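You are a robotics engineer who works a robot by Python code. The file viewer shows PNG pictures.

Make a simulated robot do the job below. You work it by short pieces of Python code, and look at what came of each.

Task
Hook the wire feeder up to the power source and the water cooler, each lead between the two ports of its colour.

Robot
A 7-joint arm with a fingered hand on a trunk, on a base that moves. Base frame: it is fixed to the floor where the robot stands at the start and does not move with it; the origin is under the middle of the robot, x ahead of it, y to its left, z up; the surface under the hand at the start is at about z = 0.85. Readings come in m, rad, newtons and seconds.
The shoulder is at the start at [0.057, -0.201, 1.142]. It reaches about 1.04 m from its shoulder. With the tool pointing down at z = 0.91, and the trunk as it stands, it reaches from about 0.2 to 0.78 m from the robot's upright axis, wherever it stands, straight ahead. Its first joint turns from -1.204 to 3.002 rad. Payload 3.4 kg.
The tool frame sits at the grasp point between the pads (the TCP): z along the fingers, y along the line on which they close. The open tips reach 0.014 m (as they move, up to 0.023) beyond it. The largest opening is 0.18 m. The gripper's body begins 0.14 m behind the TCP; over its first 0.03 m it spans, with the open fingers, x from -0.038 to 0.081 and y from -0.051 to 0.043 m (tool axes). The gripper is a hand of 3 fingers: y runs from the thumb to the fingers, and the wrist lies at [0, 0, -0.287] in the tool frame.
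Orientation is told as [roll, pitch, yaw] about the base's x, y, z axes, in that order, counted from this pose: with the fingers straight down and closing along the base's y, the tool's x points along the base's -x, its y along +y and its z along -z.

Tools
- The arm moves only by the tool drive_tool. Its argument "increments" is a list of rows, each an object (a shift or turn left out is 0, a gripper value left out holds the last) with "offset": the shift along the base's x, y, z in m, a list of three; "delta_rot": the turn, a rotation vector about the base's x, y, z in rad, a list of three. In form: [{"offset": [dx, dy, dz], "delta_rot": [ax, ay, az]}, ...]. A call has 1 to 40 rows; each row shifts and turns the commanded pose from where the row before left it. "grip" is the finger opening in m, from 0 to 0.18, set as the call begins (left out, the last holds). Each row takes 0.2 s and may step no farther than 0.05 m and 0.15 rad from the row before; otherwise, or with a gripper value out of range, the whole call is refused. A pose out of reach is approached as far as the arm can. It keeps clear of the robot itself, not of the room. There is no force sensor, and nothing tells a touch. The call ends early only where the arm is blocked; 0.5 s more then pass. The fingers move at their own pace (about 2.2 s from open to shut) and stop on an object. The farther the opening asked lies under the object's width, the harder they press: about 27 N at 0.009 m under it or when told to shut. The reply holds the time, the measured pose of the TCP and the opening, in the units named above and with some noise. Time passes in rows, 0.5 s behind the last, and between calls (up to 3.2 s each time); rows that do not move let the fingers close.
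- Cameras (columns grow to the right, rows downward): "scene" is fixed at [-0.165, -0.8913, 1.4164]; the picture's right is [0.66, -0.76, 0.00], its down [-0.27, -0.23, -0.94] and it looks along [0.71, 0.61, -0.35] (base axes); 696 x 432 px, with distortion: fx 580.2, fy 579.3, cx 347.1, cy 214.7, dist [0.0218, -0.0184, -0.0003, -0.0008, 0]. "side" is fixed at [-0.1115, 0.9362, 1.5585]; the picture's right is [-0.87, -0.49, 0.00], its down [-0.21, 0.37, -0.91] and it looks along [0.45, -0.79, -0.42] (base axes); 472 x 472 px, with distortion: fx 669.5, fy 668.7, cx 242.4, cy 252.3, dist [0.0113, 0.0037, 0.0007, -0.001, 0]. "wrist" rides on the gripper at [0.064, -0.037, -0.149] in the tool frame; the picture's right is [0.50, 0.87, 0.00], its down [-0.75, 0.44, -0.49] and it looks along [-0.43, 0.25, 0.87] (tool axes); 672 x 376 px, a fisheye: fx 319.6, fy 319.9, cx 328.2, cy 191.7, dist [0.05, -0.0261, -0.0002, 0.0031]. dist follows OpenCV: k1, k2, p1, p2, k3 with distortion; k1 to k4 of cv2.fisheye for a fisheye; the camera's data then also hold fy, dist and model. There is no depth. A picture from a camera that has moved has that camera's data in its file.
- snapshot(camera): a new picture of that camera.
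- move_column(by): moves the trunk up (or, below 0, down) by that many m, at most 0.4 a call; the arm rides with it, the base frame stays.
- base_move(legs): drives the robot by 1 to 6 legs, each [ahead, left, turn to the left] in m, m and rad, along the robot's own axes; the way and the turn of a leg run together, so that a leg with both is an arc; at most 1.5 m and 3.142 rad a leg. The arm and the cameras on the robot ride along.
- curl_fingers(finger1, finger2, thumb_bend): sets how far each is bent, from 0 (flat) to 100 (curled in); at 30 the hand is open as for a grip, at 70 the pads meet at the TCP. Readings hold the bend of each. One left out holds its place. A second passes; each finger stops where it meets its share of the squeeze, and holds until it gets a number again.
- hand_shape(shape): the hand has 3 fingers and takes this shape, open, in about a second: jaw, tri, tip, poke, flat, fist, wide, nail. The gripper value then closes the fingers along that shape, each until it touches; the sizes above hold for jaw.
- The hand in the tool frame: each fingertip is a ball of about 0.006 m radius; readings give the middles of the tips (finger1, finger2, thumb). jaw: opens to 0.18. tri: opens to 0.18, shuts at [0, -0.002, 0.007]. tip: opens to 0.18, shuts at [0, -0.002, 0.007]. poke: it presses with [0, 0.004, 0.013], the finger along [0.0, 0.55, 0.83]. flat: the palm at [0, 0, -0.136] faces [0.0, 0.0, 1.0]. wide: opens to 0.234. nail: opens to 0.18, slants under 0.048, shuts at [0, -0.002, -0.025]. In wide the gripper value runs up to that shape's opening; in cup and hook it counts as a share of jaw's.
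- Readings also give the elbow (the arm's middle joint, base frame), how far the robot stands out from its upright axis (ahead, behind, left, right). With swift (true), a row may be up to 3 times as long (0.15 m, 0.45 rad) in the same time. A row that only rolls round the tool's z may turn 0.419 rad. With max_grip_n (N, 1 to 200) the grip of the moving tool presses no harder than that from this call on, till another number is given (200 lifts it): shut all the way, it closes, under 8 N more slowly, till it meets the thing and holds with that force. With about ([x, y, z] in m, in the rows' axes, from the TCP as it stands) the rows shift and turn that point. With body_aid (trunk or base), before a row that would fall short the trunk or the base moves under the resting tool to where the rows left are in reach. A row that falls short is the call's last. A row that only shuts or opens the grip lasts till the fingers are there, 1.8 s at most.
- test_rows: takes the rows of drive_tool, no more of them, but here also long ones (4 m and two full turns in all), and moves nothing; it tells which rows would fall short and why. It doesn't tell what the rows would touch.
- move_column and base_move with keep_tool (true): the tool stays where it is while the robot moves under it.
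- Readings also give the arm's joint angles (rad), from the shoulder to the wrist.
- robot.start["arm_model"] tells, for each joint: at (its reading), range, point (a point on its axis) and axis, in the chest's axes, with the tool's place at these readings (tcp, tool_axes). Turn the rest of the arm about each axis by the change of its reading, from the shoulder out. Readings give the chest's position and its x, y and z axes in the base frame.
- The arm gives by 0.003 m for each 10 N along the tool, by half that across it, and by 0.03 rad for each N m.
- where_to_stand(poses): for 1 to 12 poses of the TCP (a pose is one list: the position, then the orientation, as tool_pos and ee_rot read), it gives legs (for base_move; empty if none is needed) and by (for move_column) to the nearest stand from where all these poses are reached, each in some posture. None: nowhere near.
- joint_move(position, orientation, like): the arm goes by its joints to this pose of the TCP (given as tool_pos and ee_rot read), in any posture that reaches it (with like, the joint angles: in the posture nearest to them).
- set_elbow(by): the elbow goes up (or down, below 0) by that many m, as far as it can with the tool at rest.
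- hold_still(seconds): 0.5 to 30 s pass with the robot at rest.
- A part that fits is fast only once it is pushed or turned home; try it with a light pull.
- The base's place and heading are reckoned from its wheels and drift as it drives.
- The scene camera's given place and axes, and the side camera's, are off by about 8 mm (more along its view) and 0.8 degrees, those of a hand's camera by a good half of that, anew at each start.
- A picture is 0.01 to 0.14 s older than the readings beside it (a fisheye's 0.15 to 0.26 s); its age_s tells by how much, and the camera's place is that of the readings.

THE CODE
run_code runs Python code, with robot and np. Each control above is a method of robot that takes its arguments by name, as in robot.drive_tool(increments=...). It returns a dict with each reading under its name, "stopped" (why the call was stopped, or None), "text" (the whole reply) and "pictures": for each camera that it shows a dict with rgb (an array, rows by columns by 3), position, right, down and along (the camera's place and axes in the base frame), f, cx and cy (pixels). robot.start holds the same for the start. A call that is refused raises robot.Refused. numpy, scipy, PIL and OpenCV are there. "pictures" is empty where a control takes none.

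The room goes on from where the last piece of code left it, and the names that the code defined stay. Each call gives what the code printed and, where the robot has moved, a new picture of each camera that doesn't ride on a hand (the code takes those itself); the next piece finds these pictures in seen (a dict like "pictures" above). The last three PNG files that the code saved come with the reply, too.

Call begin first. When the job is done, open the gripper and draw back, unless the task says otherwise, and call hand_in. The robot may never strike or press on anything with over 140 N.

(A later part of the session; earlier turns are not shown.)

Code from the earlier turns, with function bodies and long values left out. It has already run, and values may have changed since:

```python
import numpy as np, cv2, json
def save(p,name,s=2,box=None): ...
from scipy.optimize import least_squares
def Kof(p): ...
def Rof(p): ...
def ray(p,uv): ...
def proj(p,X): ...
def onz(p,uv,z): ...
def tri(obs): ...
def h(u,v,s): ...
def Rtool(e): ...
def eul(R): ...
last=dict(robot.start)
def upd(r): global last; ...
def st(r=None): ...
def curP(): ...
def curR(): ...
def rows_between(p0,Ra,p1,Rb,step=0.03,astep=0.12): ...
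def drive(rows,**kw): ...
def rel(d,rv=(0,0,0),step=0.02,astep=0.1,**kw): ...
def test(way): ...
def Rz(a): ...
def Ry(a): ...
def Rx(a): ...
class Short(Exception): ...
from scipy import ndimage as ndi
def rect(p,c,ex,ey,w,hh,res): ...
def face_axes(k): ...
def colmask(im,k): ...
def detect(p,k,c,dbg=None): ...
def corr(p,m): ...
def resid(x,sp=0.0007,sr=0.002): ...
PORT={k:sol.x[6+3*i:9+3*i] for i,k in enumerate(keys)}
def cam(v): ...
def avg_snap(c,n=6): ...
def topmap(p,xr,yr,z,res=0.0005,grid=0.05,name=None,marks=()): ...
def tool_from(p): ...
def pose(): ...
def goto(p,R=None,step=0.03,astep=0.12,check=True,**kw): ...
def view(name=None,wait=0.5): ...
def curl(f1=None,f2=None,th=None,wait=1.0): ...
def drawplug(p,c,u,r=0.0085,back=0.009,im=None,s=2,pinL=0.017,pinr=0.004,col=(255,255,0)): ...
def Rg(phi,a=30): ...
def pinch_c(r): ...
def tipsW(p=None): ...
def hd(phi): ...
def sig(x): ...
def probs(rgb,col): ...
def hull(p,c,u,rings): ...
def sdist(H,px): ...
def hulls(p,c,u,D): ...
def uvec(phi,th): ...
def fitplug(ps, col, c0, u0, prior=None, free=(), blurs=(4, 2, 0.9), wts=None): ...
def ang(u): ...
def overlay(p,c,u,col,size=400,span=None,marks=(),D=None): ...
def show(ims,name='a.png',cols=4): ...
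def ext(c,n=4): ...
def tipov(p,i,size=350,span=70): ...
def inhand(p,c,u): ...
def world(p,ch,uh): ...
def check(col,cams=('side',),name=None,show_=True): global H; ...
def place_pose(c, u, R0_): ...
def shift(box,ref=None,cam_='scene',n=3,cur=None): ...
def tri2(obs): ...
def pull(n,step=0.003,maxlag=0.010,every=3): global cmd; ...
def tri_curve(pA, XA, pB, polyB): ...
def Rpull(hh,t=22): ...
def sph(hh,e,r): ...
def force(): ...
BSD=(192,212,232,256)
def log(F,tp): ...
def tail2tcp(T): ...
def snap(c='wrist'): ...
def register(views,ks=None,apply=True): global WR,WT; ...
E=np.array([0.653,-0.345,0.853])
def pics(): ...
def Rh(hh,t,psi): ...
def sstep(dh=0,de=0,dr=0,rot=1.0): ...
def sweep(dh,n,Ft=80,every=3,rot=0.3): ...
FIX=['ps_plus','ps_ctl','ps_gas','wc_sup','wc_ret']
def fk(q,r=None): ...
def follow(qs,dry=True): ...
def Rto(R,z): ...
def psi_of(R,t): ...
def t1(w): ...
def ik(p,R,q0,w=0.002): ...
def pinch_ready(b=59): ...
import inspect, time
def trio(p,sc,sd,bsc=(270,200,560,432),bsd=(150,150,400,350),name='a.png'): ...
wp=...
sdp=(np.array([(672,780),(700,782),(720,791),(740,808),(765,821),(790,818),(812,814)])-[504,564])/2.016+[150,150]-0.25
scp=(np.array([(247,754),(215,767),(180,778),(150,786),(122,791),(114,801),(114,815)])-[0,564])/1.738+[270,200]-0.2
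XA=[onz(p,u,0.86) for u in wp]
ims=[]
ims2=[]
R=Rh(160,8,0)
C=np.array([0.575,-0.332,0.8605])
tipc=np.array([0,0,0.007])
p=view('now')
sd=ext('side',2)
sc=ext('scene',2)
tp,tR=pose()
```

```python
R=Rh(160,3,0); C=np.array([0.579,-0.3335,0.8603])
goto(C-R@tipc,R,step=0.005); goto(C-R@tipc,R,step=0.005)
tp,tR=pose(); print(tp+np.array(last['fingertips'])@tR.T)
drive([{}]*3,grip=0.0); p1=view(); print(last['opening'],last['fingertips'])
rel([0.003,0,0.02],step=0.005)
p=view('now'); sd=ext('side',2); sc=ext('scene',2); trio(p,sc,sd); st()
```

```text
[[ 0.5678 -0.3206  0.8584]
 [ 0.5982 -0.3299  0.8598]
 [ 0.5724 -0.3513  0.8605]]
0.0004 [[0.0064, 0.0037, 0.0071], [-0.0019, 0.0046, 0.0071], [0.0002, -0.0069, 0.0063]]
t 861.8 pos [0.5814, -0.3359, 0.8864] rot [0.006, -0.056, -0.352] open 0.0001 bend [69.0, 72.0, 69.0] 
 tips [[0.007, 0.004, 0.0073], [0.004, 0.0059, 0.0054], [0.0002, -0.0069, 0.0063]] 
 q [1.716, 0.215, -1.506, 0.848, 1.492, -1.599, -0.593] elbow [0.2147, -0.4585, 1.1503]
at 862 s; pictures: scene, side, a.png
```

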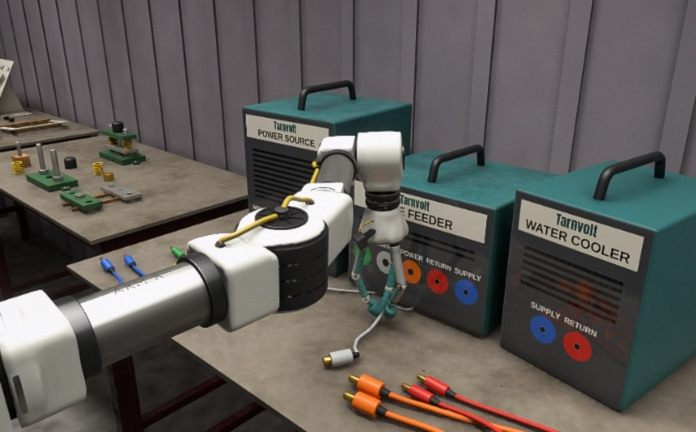

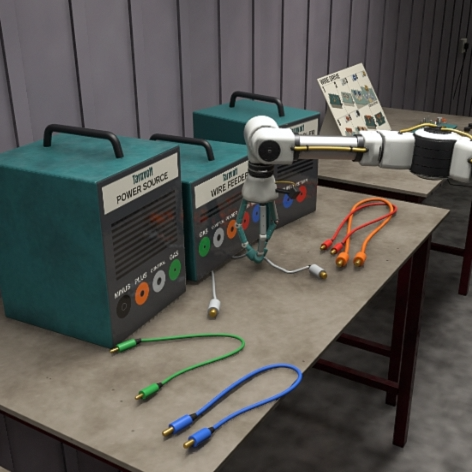

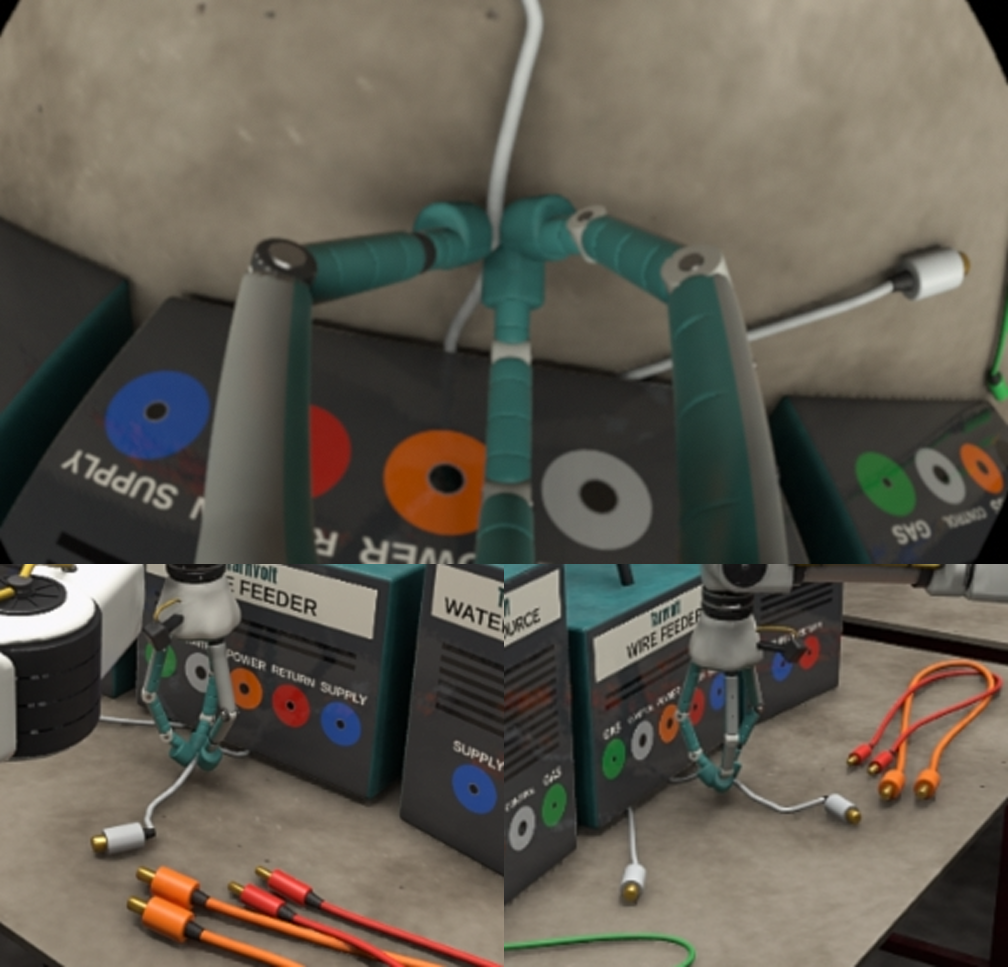

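```python
R=Rh(165,14,0); C=sph(172,42,0.072); print(C)
goto(C-R@tipc,R,step=0.006,astep=0.05)
p1=view(); sd1=ext('side',2)
drive([{}]*3,grip=0.025)
p=view('now'); sd=ext('side',2); sc=ext('scene',2); trio(p,sc,sd); st()
```

```text
[ 0.6    -0.3376  0.9012]
t 866.4 pos [0.598, -0.3376, 0.9085] rot [-0.005, -0.242, -0.266] open 0.0259 bend [64.0, 64.0, 64.0] 
 tips [[0.017, 0.0102, 0.0063], [-0.0174, 0.0099, 0.007], [0.0003, -0.0199, 0.0061]] 
 q [1.749, 0.319, -1.567, 1.11, 1.388, -1.496, -0.515] elbow [0.2071, -0.4985, 1.159]
at 866 s; pictures: scene, side, a.png
```

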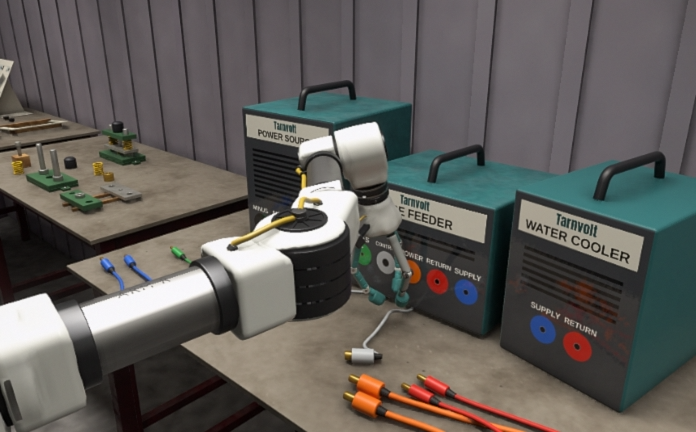

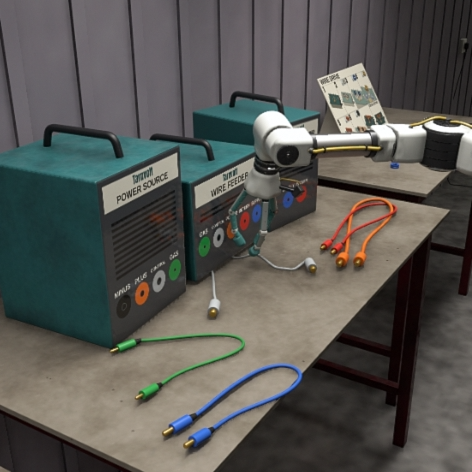

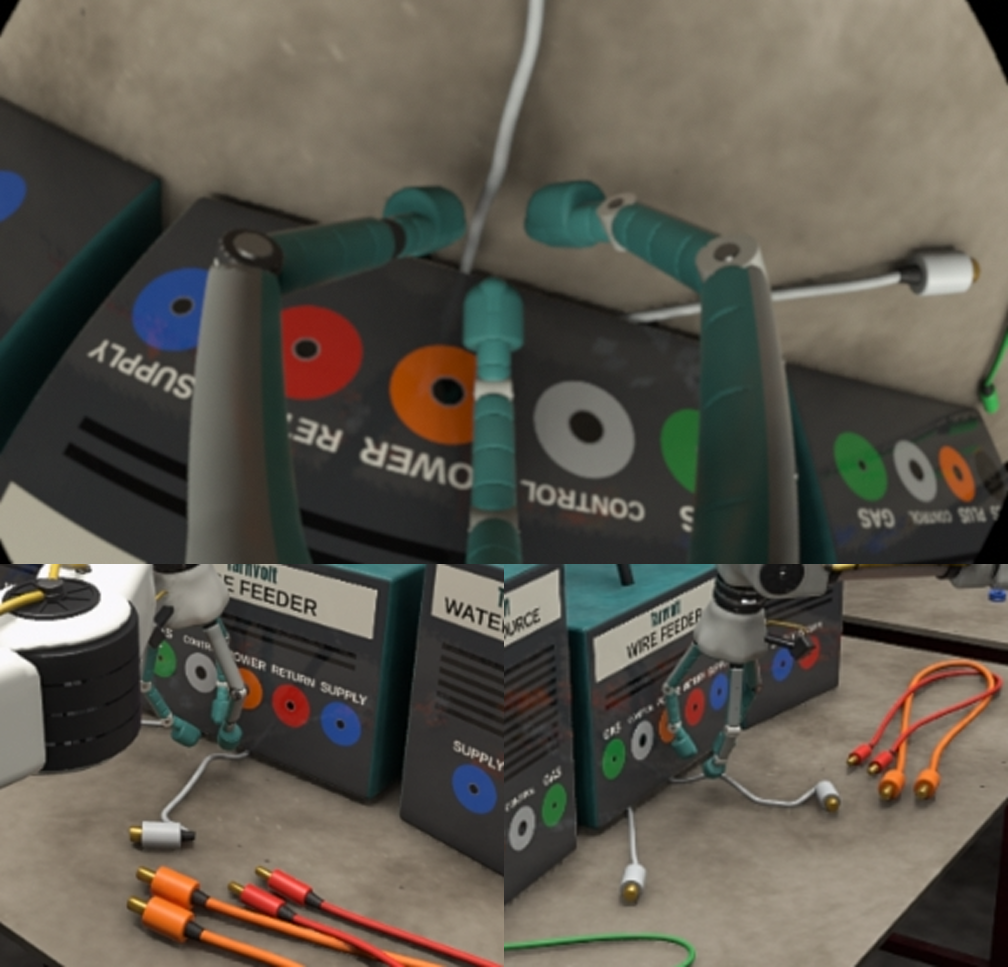

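```python
wp=np.array([(465,270),(474,235),(485,205),(497,175),(503,145),(512,110),(524,70),(533,30)])/1.5
sdp=(np.array([(672,780),(700,779),(720,775),(735,785),(757,801),(790,804),(815,789)])-[504,564])/2.016+[150,150]-0.25
scp=(np.array([(247,754),(225,757),(207,758),(198,771),(185,790),(165,810),(163,820)])-[0,564])/1.738+[270,200]-0.2
XA=[onz(p,u,0.86) for u in wp]
for a,b in zip(tri_curve(p,XA,sd,sdp),tri_curve(p,XA,sc,scp)): print(a[0].round(4),a[1],b[0].round(4),b[1])
```

```text
[ 0.6549 -0.3432  0.8545] 1.0 [ 0.6583 -0.3431  0.8505] 1.3
[ 0.628  -0.3437  0.8595] 0.1 [ 0.6273 -0.3437  0.8605] 0.1
[ 0.6056 -0.3428  0.8665] 0.1 [ 0.604  -0.3428  0.869 ] 0.0
[ 0.585  -0.3417  0.875 ] 0.1 [ 0.5839 -0.3418  0.877 ] 0.1
[ 0.5741 -0.3428  0.87  ] 0.1 [ 0.5724 -0.3428  0.8735] 0.1
[ 0.5614 -0.3432  0.8635] 0.1 [ 0.5598 -0.3433  0.8675] 0.0
[ 0.5463 -0.3432  0.8565] 0.1 [ 0.5456 -0.3432  0.859 ] 0.1
[ 0.531  -0.3444  0.8515] 0.2 [ 0.53   -0.3444  0.8565] 0.1
at 866 s; pictures: none, as the robot has not moved
```

```python
drive([{}]*2,grip=0.035)
R=Rh(180,4,0); C=np.array([0.581,-0.3405,0.8615])
print(t1([(C-R@tipc+[0,0,0.035],R),(C-R@tipc,R)]))
goto(C-R@tipc+[0,0,0.04],R,step=0.01); goto(C-R@tipc+[0,0,0.002],R,step=0.008); goto(C-R@tipc,R,step=0.005)
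tp,tR=pose(); print(tp+np.array(last['fingertips'])@tR.T)
p1=view()
drive([{}]*3,grip=0.0)
p=view('now'); sd=ext('side',2); sc=ext('scene',2); trio(p,sc,sd); st(); save(p1,'b.png',1.5)
```

```text
every row is in reach
[[ 0.5593 -0.3291  0.8608]
 [ 0.6021 -0.3283  0.863 ]
 [ 0.5812 -0.365   0.8623]]
t 873.8 pos [0.581, -0.3425, 0.8691] rot [-0.004, -0.07, -0.003] open 0.0 bend [70.0, 71.0, 72.0] 
 tips [[0.0038, 0.0035, 0.0074], [-0.0029, 0.0028, 0.0071], [0.0002, -0.0027, 0.0057]] 
 q [1.719, 0.267, -1.56, 0.927, 1.527, -1.539, -0.911] elbow [0.2155, -0.477, 1.1469]
at 874 s; pictures: scene, side, a.png, b.png
```

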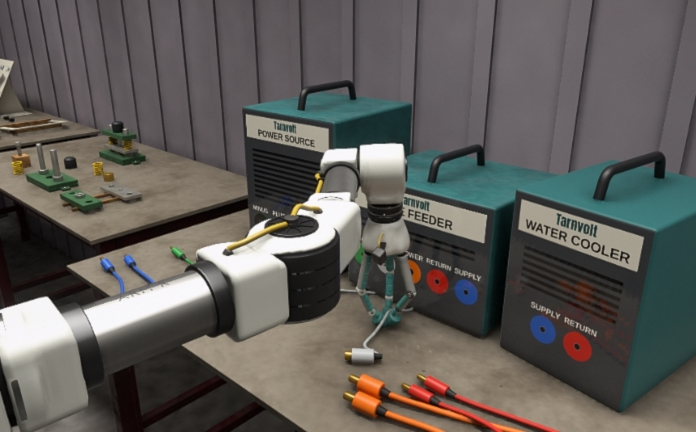

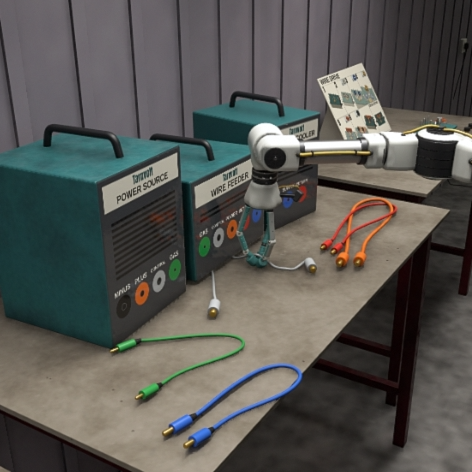

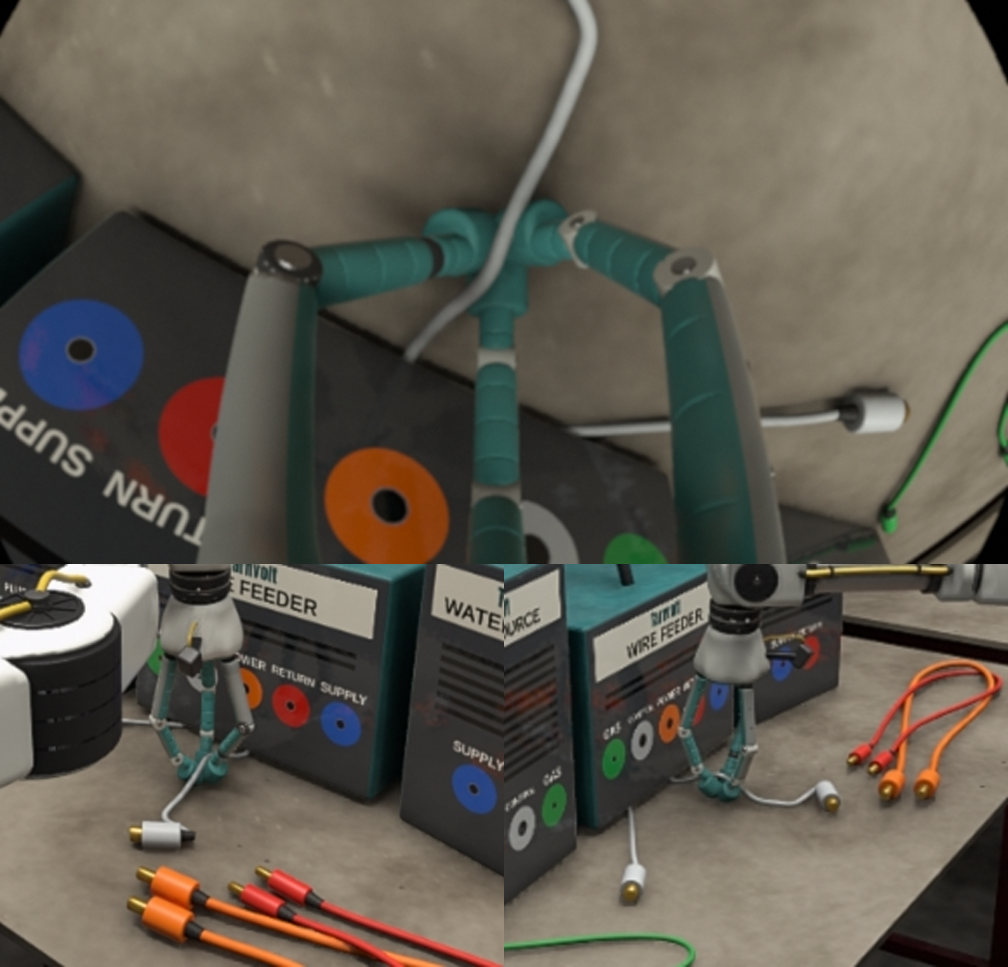

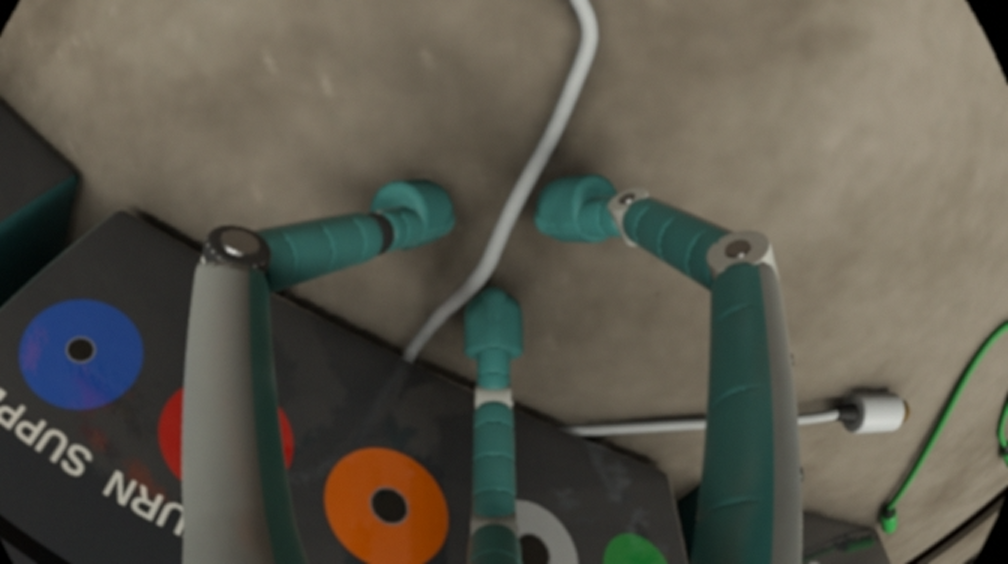

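```python
h=176
way=[(sph(h,18,0.10),Rh(h,12,10)),(sph(h,24,0.135),Rh(h,28,20)),(sph(h,30,0.158),Rh(h,42,30)),(sph(h,34,0.168),Rh(h,55,33))]
print(t1(way+[(sph(h,34,0.168),Rh(h,55,-60)),(sph(h,34,0.168),Rh(h,55,-150))]))
for w in way: goto(*w,step=0.008,astep=0.08)
p=view('now'); sd=ext('side',2); sc=ext('scene',2); trio(p,sc,sd); st()
```

```text
every row is in reach
goto err [ 0.0033  0.0014 -0.0013] 0.005 None
t 880.9 pos [0.5155, -0.3376, 0.9455] rot [-0.656, -0.755, 0.77] open 0.0 bend [71.0, 71.0, 72.0] 
 tips [[0.0043, 0.0021, 0.0063], [-0.0029, 0.0034, 0.0073], [0.0002, -0.0027, 0.0057]] 
 q [1.684, 0.77, -1.784, 2.115, 0.463, -1.351, -0.506] elbow [0.132, -0.6503, 1.1292]
at 881 s; pictures: scene, side, a.png
```

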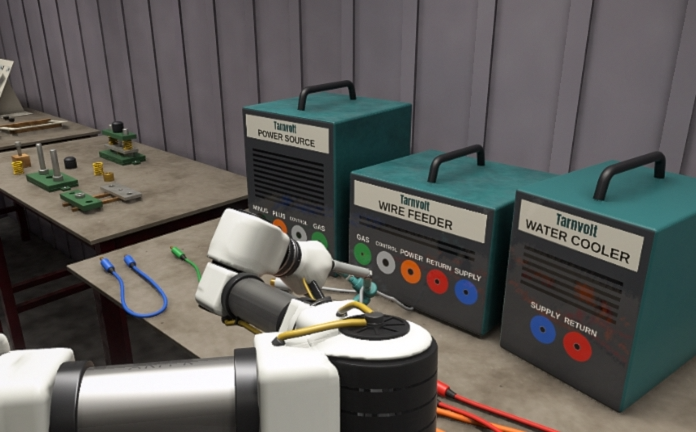

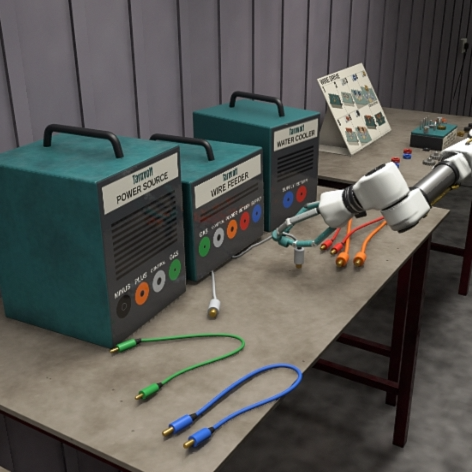

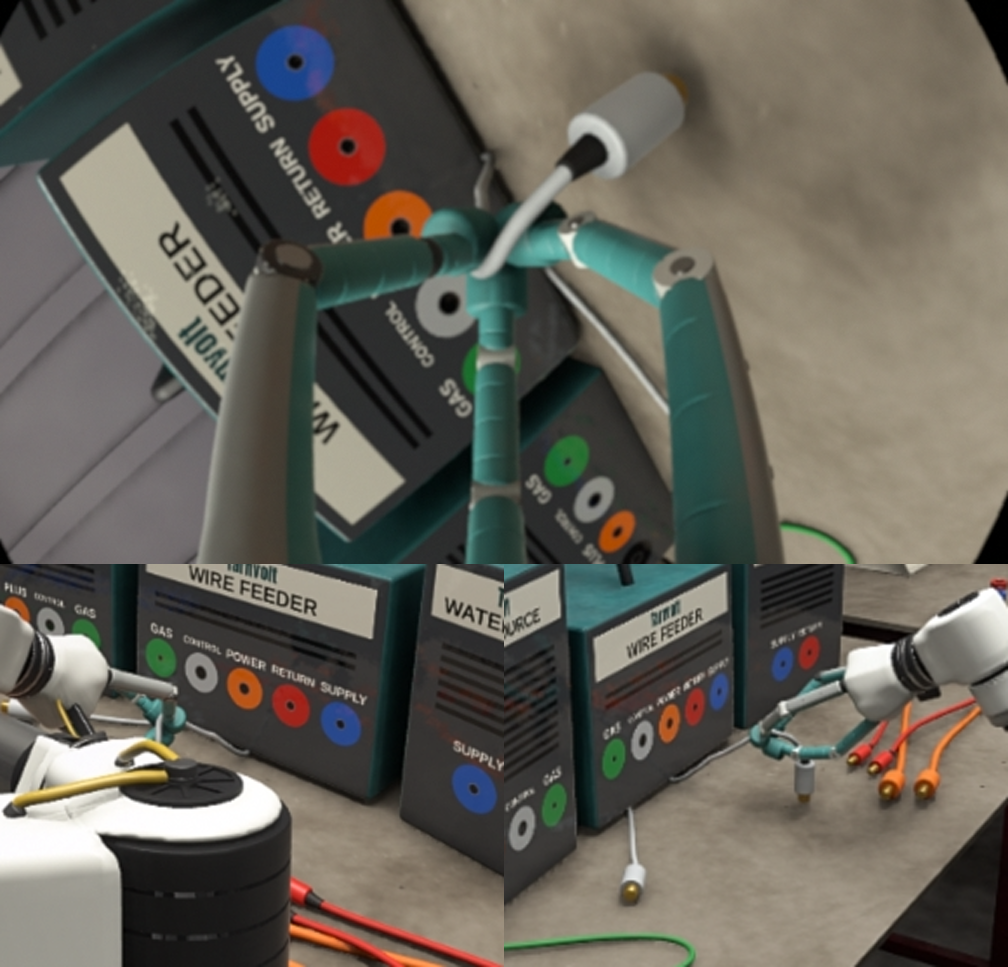

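```python
ims=[]
for psi in [-30,-90,-150]:
    goto(sph(h,34,0.168),Rh(h,55,psi),step=0.008,astep=0.1)
    p=view(); ims.append(p['rgb'][20:320,160:500])
sd=ext('side',2); sc=ext('scene',2); trio(p,sc,sd); st(); show(ims,'b.png',3)
```

```text
t 891.8 pos [0.5147, -0.3375, 0.9467] rot [0.613, 0.79, -2.429] open 0.0 bend [70.0, 71.0, 72.0] 
 tips [[0.0043, 0.0021, 0.0063], [-0.0021, 0.0039, 0.0078], [0.0002, -0.0027, 0.0057]] 
 q [0.965, 0.518, -0.909, 2.072, 0.176, -1.621, 2.082] elbow [0.1025, -0.5753, 0.9246]
at 893 s; pictures: scene, side, a.png, b.png
```

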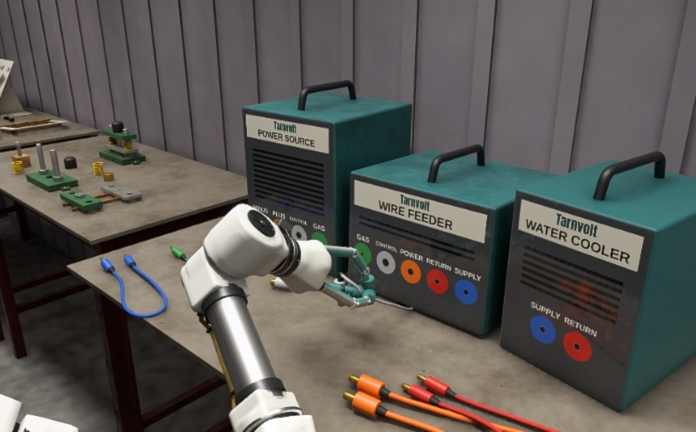

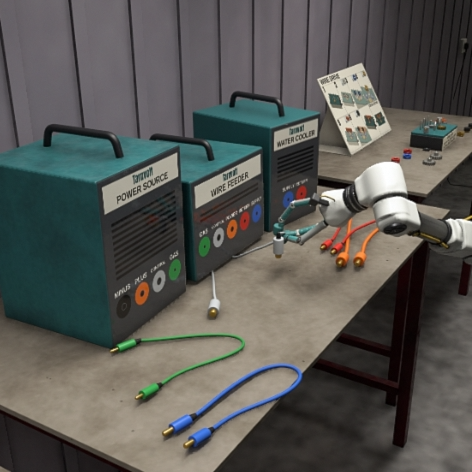

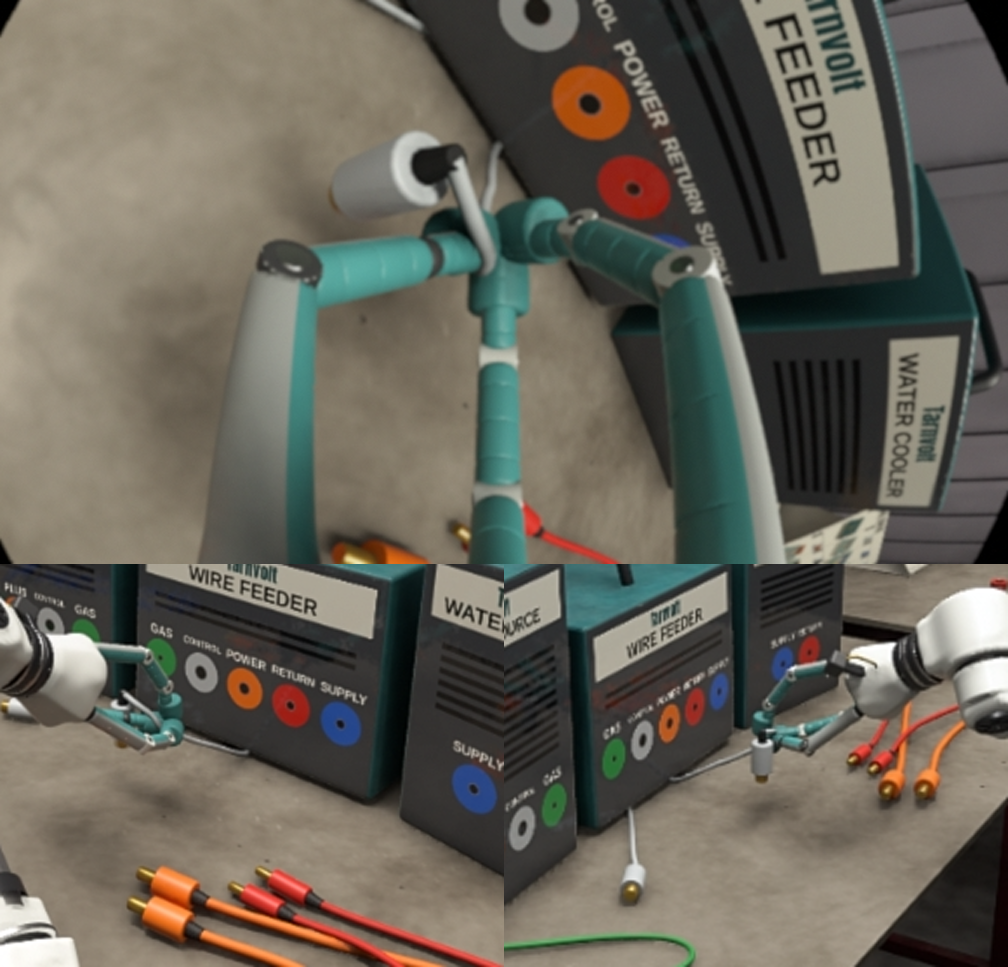

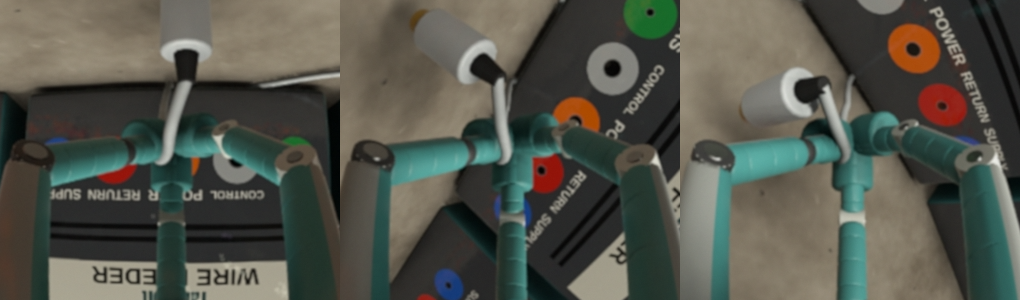

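```python
upd(robot.set_elbow(by=0.12)); print(last['elbow'],last['joint angles'])
way=[(sph(h,24,0.168),Rh(h,60,-150)),(sph(h,15,0.168),Rh(h,64,-150)),(sph(h,8.5,0.168),Rh(h,66,-150))]
print(t1(way))
for w in way: goto(*w,step=0.008,astep=0.08)
p=view('now'); sd=ext('side',2); sc=ext('scene',2); trio(p,sc,sd); st()
print(t1([(sph(hh,7.5,0.19),Rh(hh,66,-150)) for hh in range(180,246,8)]))
print(t1([(sph(hh,7.5,0.19),Rh(hh,66,-150)) for hh in range(172,120,-8)]))
```

```text
[0.1231, -0.6417, 1.0447] [1.358, 0.737, -1.4, 2.108, 0.37, -1.48, 2.464]
every row is in reach
t 900.4 pos [0.4888, -0.3341, 0.8799] rot [0.831, 0.911, -2.256] open 0.0 bend [78.0, 80.0, 73.0] 
 tips [[-0.0107, -0.0226, -0.0028], [0.0284, -0.0044, -0.0052], [-0.0005, 0.0118, 0.0012]] 
 q [1.162, 0.773, -1.539, 2.115, -0.098, -1.395, 2.642] elbow [0.0901, -0.6521, 0.9881]
every row is in reach
every row is in reach
at 900 s; pictures: scene, side, a.png
```

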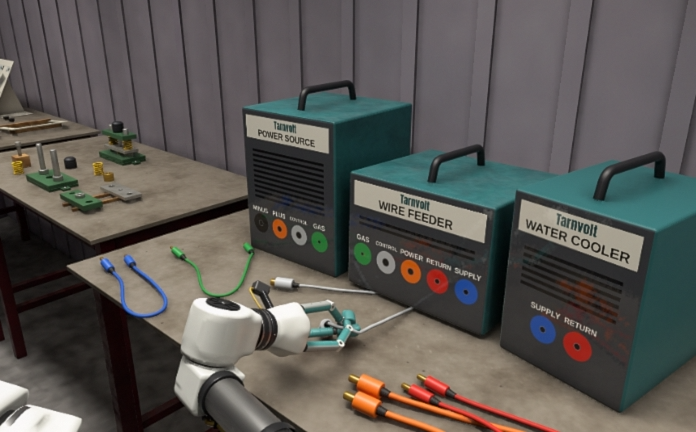

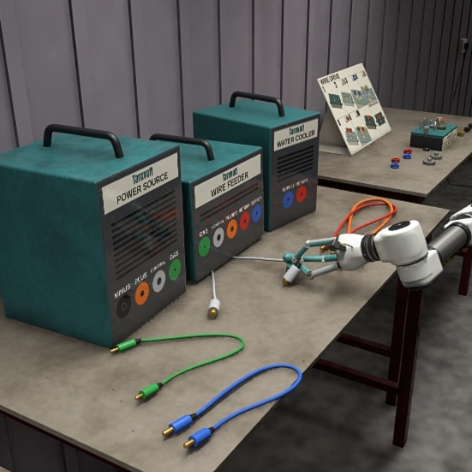

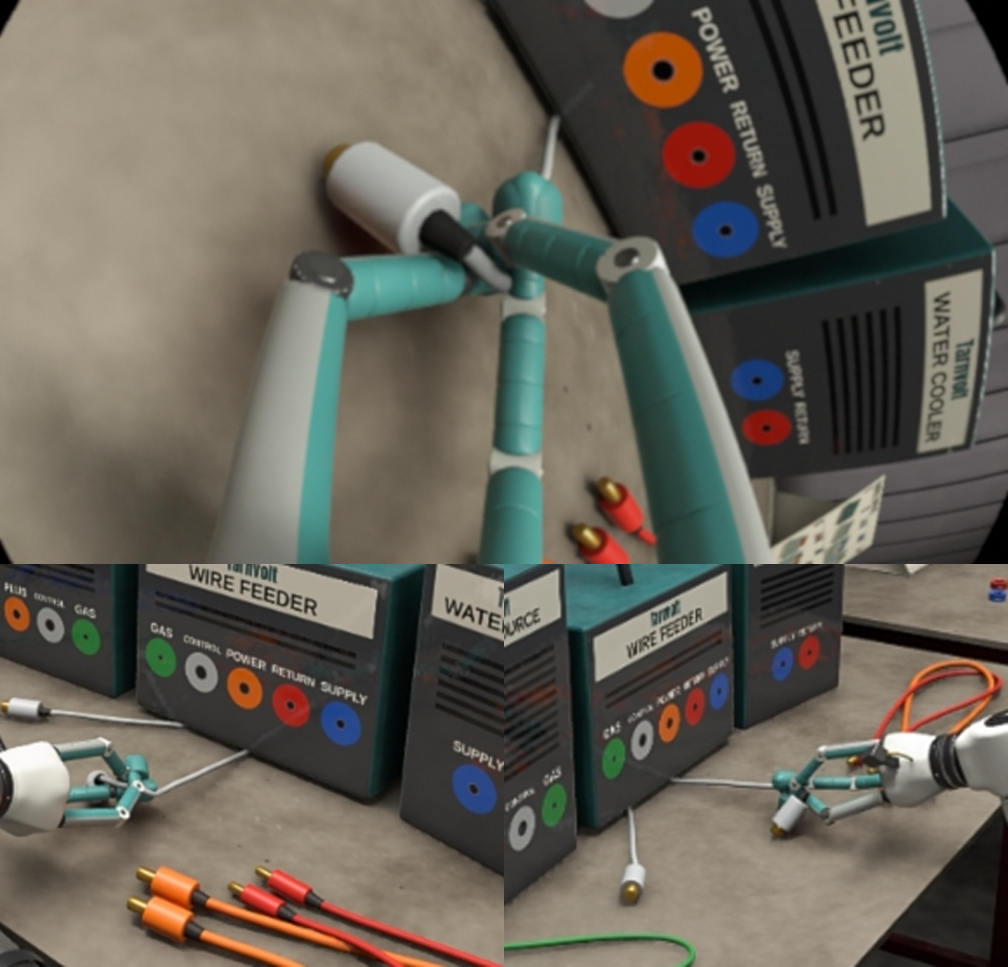

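```python
def poseN(n=3):
    ps=[pose() for _ in range(n)]
    return np.mean([a for a,b in ps],0),ps[-1][1]
tp,tR=poseN()
d=tp-E; S=dict(h=np.degrees(np.arctan2(d[1],d[0]))%360,r=np.linalg.norm(d)); S['e']=np.degrees(np.arcsin(d[2]/S['r'])); ZH=d[2]; OFF=np.zeros(3)
CH0=np.array(last['chest position']); ref_sd=avg_snap('side',4)['rgb']; print(S,ZH,BSD)
def mv(dh=0,dr=0,dz=0,rot=1.0,step=0.008):
    global ZH
    a=sph(S['h'],S['e'],S['r']); r2=S['r']+dr; e2=np.degrees(np.arcsin((ZH+dz)/r2)); b=sph(S['h']+dh,e2,r2)
    d=b-a; rv=np.array([0,0,np.radians(dh)*rot]); n=int(max(1,np.ceil(np.linalg.norm(d)/step),np.ceil(abs(rv[2])/0.1)))
    rows=[{'offset':(d/n).tolist(),'delta_rot':(rv/n).tolist()}]*n
    t=robot.test_rows(increments=rows)['text']
    if not t.startswith('every'): raise Short(t)
    r=drive(rows); S['h']+=dh; S['r']=r2; S['e']=e2; ZH+=dz
    if r['stopped'] or 'short' in r['text'].lower(): print(r['text'][:400]); raise Short('short')
    return force()
for i in range(7):
    F,tp=mv(dr=0.003); log(F,tp)
    if np.linalg.norm(F)>65: break
p=view('now'); sd=ext('side',2); sc=ext('scene',2); trio(p,sc,sd); st()
```

```text
{'h': np.float64(175.84762931464928), 'r': np.float64(0.16832584786424482), 'e': np.float64(8.989153016185387)} 0.026300489117662473 (192, 212, 232, 256)
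h176 e9 rc171 rm168.2 F14 [-13   1  -5] chest [0 0 0] tips31 fd [-0.03 -0.04]
h176 e9 rc174 rm168.3 F25 [-23   8  -6] chest [2 0 0] tips31 fd [-0.   -0.05]
h176 e9 rc177 rm170.1 F26 [-25   3   1] chest [ 2 -1  1] tips31 fd [-0.03 -0.05]
h176 e8 rc180 rm170.0 F39 [-38   0  -6] chest [ 2 -1  1] tips31 fd [-0.02 -0.06]
h176 e8 rc183 rm170.0 F49 [-48   4  -4] chest [ 4 -2 -2] tips33 fd [-0.01 -0.04]
h176 e8 rc186 rm172.1 F53 [-51  10  -5] chest [ 4 -1  0] tips33 fd [-0.03 -0.05]
h176 e8 rc189 rm172.8 F64 [-61  13 -11] chest [ 5 -1  0] tips33 fd [ 0.08 -0.  ]
t 905.1 pos [0.482, -0.335, 0.8777] rot [0.84, 0.918, -2.242] open 0.0 bend [77.0, 80.0, 70.0] 
 tips [[-0.0087, -0.0222, -0.0018], [0.0301, -0.0056, -0.0058], [0.0002, 0.0106, 0.0041]] 
 q [1.157, 0.794, -1.553, 2.145, -0.124, -1.396, 2.653] elbow [0.0834, -0.6576, 0.9896]
at 905 s; pictures: scene, side, a.png
```

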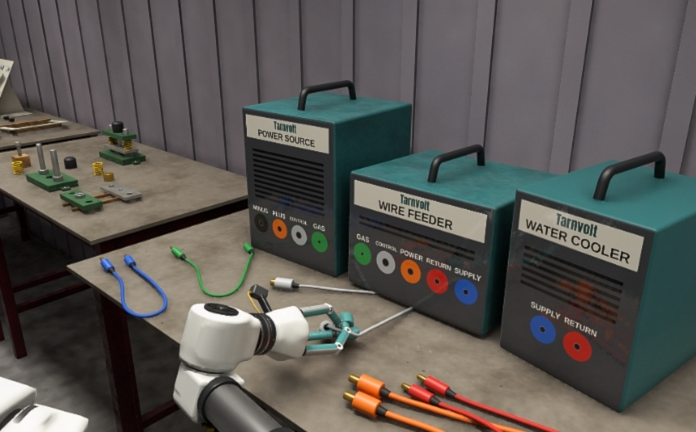

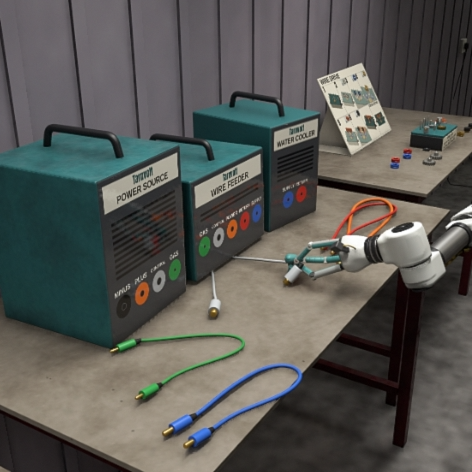

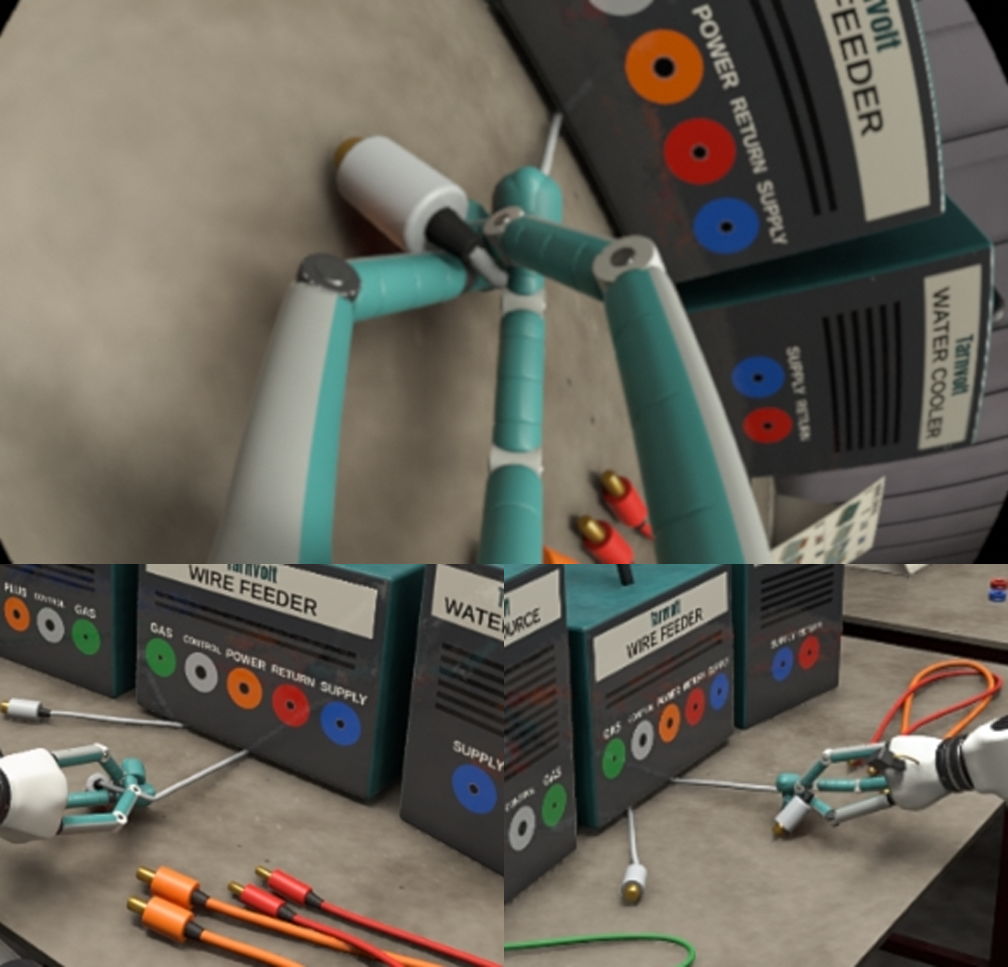

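```python
def rm(n=5):
    tp,_=poseN(n); return round(np.linalg.norm(tp-E)*1000,1)
print(rm()); t0=time.time(); upd(robot.hold_still(seconds=20)); print(rm(),time.time()-t0)
F,tp=mv(dz=0.003); log(F,tp)
def swing(to,dh,Ft,every=2,rot=1.0):
    F,tp=force(); i=0
    while (to-S['h'])*np.sign(dh)>0.5:
        f=np.linalg.norm(F); dr=np.clip((Ft-f)*0.00018,-0.005,0.004)
        F,tp=mv(dh,dr,0,rot); i+=1
        if np.linalg.norm(F)>Ft+15: F,tp=mv(dr=-0.004)
        if i%every==0:
            s=log(F,tp)
            if np.hypot(*s[:2])>4: print('feeder moved'); return False
        ch=np.linalg.norm(np.array(last['chest position'])-CH0)
        if S['r']>0.33: return False
    return True
swing(212,3,70)
p=view('now'); sd=ext('side',2); sc=ext('scene',2); trio(p,sc,sd); st()
```

```text
172.7
173.1 47.48657155036926
h176 e9 rc189 rm173.6 F55 [-55   6   4] chest [ 5 -1  0] tips33 fd [0.28 0.04]
h182 e9 rc195 rm181.1 F52 [-49 -17  -3] chest [5 0 0] tips34 fd [2.61 0.4 ]
h188 e8 rc199 rm183.1 F61 [-55 -25  -4] chest [ 5  2 -1] tips33 fd [4.29 0.54]
feeder moved
t 931.9 pos [0.4723, -0.3688, 0.8793] rot [0.837, 0.917, -2.032] open 0.0 bend [78.0, 80.0, 70.0] 
 tips [[-0.0098, -0.0233, -0.0019], [0.0301, -0.0052, -0.0063], [0.0003, 0.0099, 0.0043]] 
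 q [1.152, 1.044, -1.543, 2.199, -0.126, -1.005, 2.592] elbow [0.022, -0.7236, 1.0257]
at 932 s; pictures: scene, side, a.png
```

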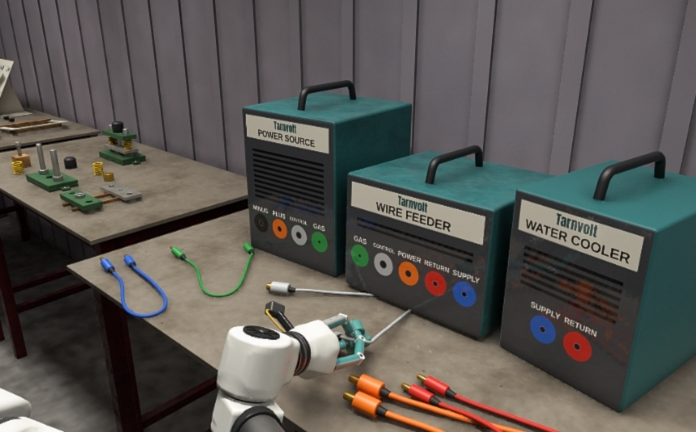

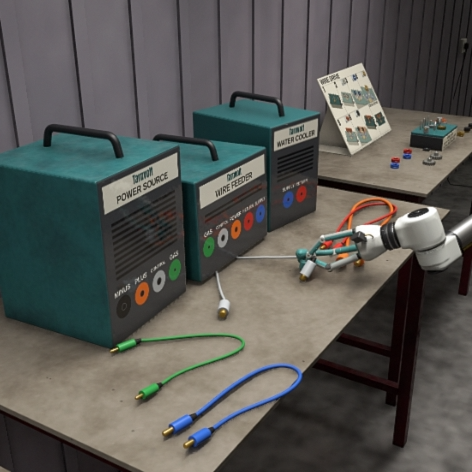

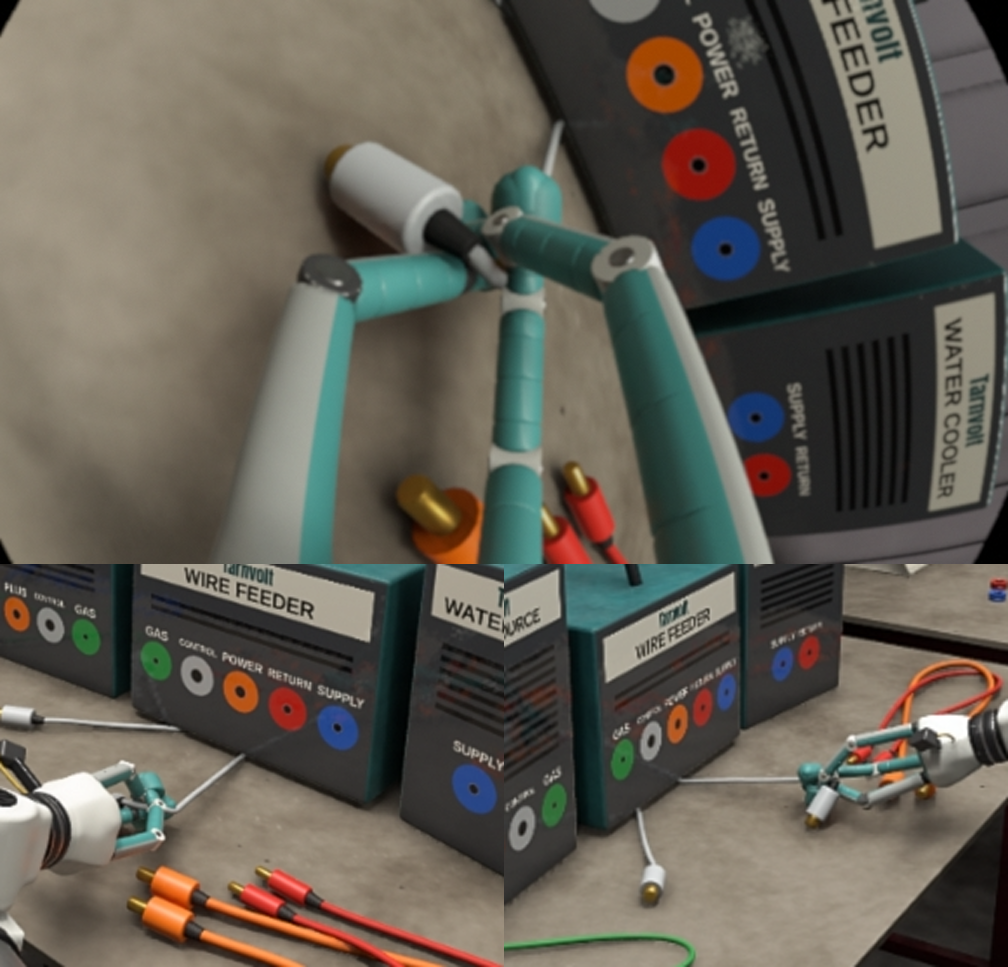

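```python
F,tp=mv(dr=-0.006); log(F,tp)
print(PORT)
try: print(FIX)
except Exception as e: print(e)
```

```text
h188 e9 rc193 rm182.4 F43 [-38 -18  -7] chest [ 3  2 -1] tips33 fd [4.28 0.55]
{'ps_plus': array([0.6487, 0.0209, 0.924 ]), 'ps_ctl': array([ 0.6511, -0.039 ,  0.924 ]), 'ps_gas': array([ 0.6535, -0.099 ,  0.9239]), 'wf_gas': array([ 0.6545, -0.2168,  0.9295]), 'wf_ctl': array([ 0.6529, -0.2769,  0.9296]), 'wf_pow': array([ 0.6515, -0.3368,  0.9296]), 'wf_ret': array([ 0.65  , -0.3967,  0.9297]), 'wf_sup': array([ 0.6486, -0.4566,  0.9296]), 'wc_sup': array([ 0.6323, -0.6062,  0.9243]), 'wc_ret': array([ 0.621 , -0.6651,  0.9237])}
['ps_plus', 'ps_ctl', 'ps_gas', 'wc_sup', 'wc_ret']
at 932 s; pictures: scene, side
```

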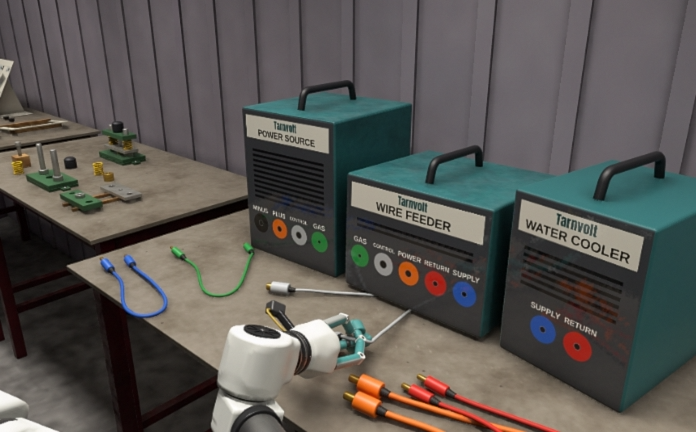

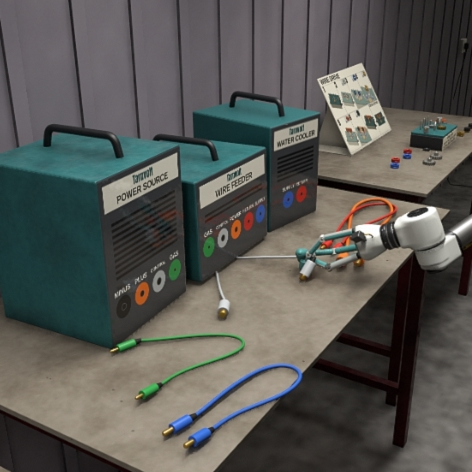

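```python
PORT0={k:v.copy() for k,v in PORT.items()}
FC=PORT0['wf_pow'].copy(); FD=np.array([-0.01,0,0.0])  # dx,dy,yaw(deg) about the power port
def fport(k,x=None):
    x=FD if x is None else x
    return Rz(x[2])@(PORT0[k]-FC)+FC+[x[0],x[1],0]
def blob(p,k,c,w=16):
    uv=proj(p,c); u,v=int(round(uv[0])),int(round(uv[1])); H_,W_=p['rgb'].shape[:2]
    if not(w<u<W_-w and w<v<H_-w): return None
    im=p['rgb'][v-w:v+w+1,u-w:u+w+1]; m=colmask(im,k); thr=0.5*np.percentile(m,93)
    if thr<12: return None
    lab,nl=ndi.label(m>thr); cnt=np.bincount(lab[w-6:w+7,w-6:w+7].ravel(),minlength=nl+1); cnt[0]=0
    if cnt.max()==0: return None
    M=ndi.binary_fill_holes(lab==cnt.argmax())
    a=0.022; ex,ey=face_axes(k); J=np.array([proj(p,c+a*ex)-uv,proj(p,c+a*ey)-uv]); A=np.pi*abs(np.linalg.det(J))
    if not 0.75<M.sum()/A<1.35: return None
    cy,cx=ndi.center_of_mass(M); return np.array([u-w+cx,v-w+cy])
def track(n=1,verbose=False):
    global FD
    cs=[ext('scene',n),ext('side',n)]
    for it in range(2):
        O=[(p,k,blob(p,k,fport(k))) for p in cs for k in['wf_gas','wf_pow','wf_ret','wf_sup']]; O=[o for o in O if o[2] is not None]
        if len(O)<3: print('track: few',len(O)); return FD
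        so=least_squares(lambda x:np.concatenate([proj(p,fport(k,x))-uv for p,k,uv in O]),FD,x_scale=[0.001,0.001,0.3],loss='soft_l1',f_scale=0.5); FD=so.x
    if verbose: print(len(O),so.fun.round(1))
    return FD
print(track(3,True)*[1000,1000,1])
```

```text
8 [ 0.1  1.   0.1  1.   0.1  1.  -0.   0.8 -0.2  0.5 -0.2  0.6 -0.3  0.7 -0.5  0.3]
[-8.1878 -2.935   0.6899]
at 932 s; pictures: none, as the robot has not moved
```

```python
ims=[]
for i in range(4):
    F,tp=mv(dh=-2); 
log(F,tp); print(S, track(2)*[1000,1000,1])
for dx in [0.04,0.07,0.10,0.12]:
    print(dx, robot.test_rows(increments=[{'offset':[-0.01,0,0]}]*int(dx*100))['text'][:200])
st(); print(robot.start['arm_model']['joints'] if 'joints' in robot.start['arm_model'] else robot.start['arm_model'])
```

```text
h180 e9 rc193 rm181.9 F41 [-40   7  -2] chest [5 1 1] tips33 fd [4.3  0.52]
{'h': np.float64(179.84762931464928), 'r': np.float64(0.1930311208879282), 'e': np.float64(8.730762620127775)} [-8.2197 -2.8957  0.7124]
0.04 every row is in reach
fingertips at the last pose, as now bent (base frame): [[0.404, -0.33, 0.865], [0.419, -0.326, 0.906], [0.42, -0.355, 0.886]]
0.07 every row is in reach
fingertips at the last pose, as now bent (base frame): [[0.374, -0.33, 0.865], [0.389, -0.326, 0.906], [0.39, -0.355, 0.886]]
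0.1 every row is in reach
fingertips at the last pose, as now bent (base frame): [[0.344, -0.33, 0.865], [0.359, -0.326, 0.906], [0.36, -0.355, 0.886]]
0.12 every row is in reach
fingertips at the last pose, as now bent (base frame): [[0.324, -0.33, 0.865], [0.339, -0.326, 0.906], [0.34, -0.355, 0.886]]
t 935.6 pos [0.4731, -0.3462, 0.8796] rot [0.839, 0.912, -2.172] open 0.0 bend [78.0, 80.0, 70.0] 
 tips [[-0.0098, -0.0233, -0.0019], [0.0301, -0.0052, -0.0063], [-0.0003, 0.0109, 0.0035]] 
 q [1.157, 0.881, -1.555, 2.19, -0.122, -1.292, 2.628] elbow [0.0648, -0.6796, 1.0019]
{'at': [2.2705, 0.50876, -1.47655, 1.57848, -1.04057, 1.91812, 2.75902], 'range': [[-1.15192, 2.96706], [-0.40143, 2.56563], [-2.56563, 2.56563], [0.03491, 2.51327], [-2.86234, 2.86234], [-2.00713, 2.00713], [-3.00197, 3.00197]], 'point': [[0.0158, -0.1224, 0.0006], [0.0158, -0.1973, 0.0009], [0.0926, -0.2533, 0.0662], [0.2819, -0.3562, 0.2311], [0.338, -0.2722, 0.2924], [0.3504, -0.0363, 0.3756], [0.3576, -0.0366, 0.3211]], 'axis': [[-0.0004, -1.0, 0.0032], [0.6468, -0.0027, -0.7627], [0.6659, -0.4856, 0.5664], [-0.6789, -0.0795, 0.7299], [0.3043, 0.8743, 0.3782], [-0.9198, 0.3729, -0.122], [0.1293, -0.0054, -0.9916]], 'slides': [False, False, False, False, False, False, False], 'tcp': [0.3876, -0.0378, 0.0908], 'tool_axes': [[-0.9916, -0.0004, -0.1293], [0.0003, 1.0, -0.0054], [0.1293, -0.0054, -0.9916]]}
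at 936 s; pictures: scene, side
```

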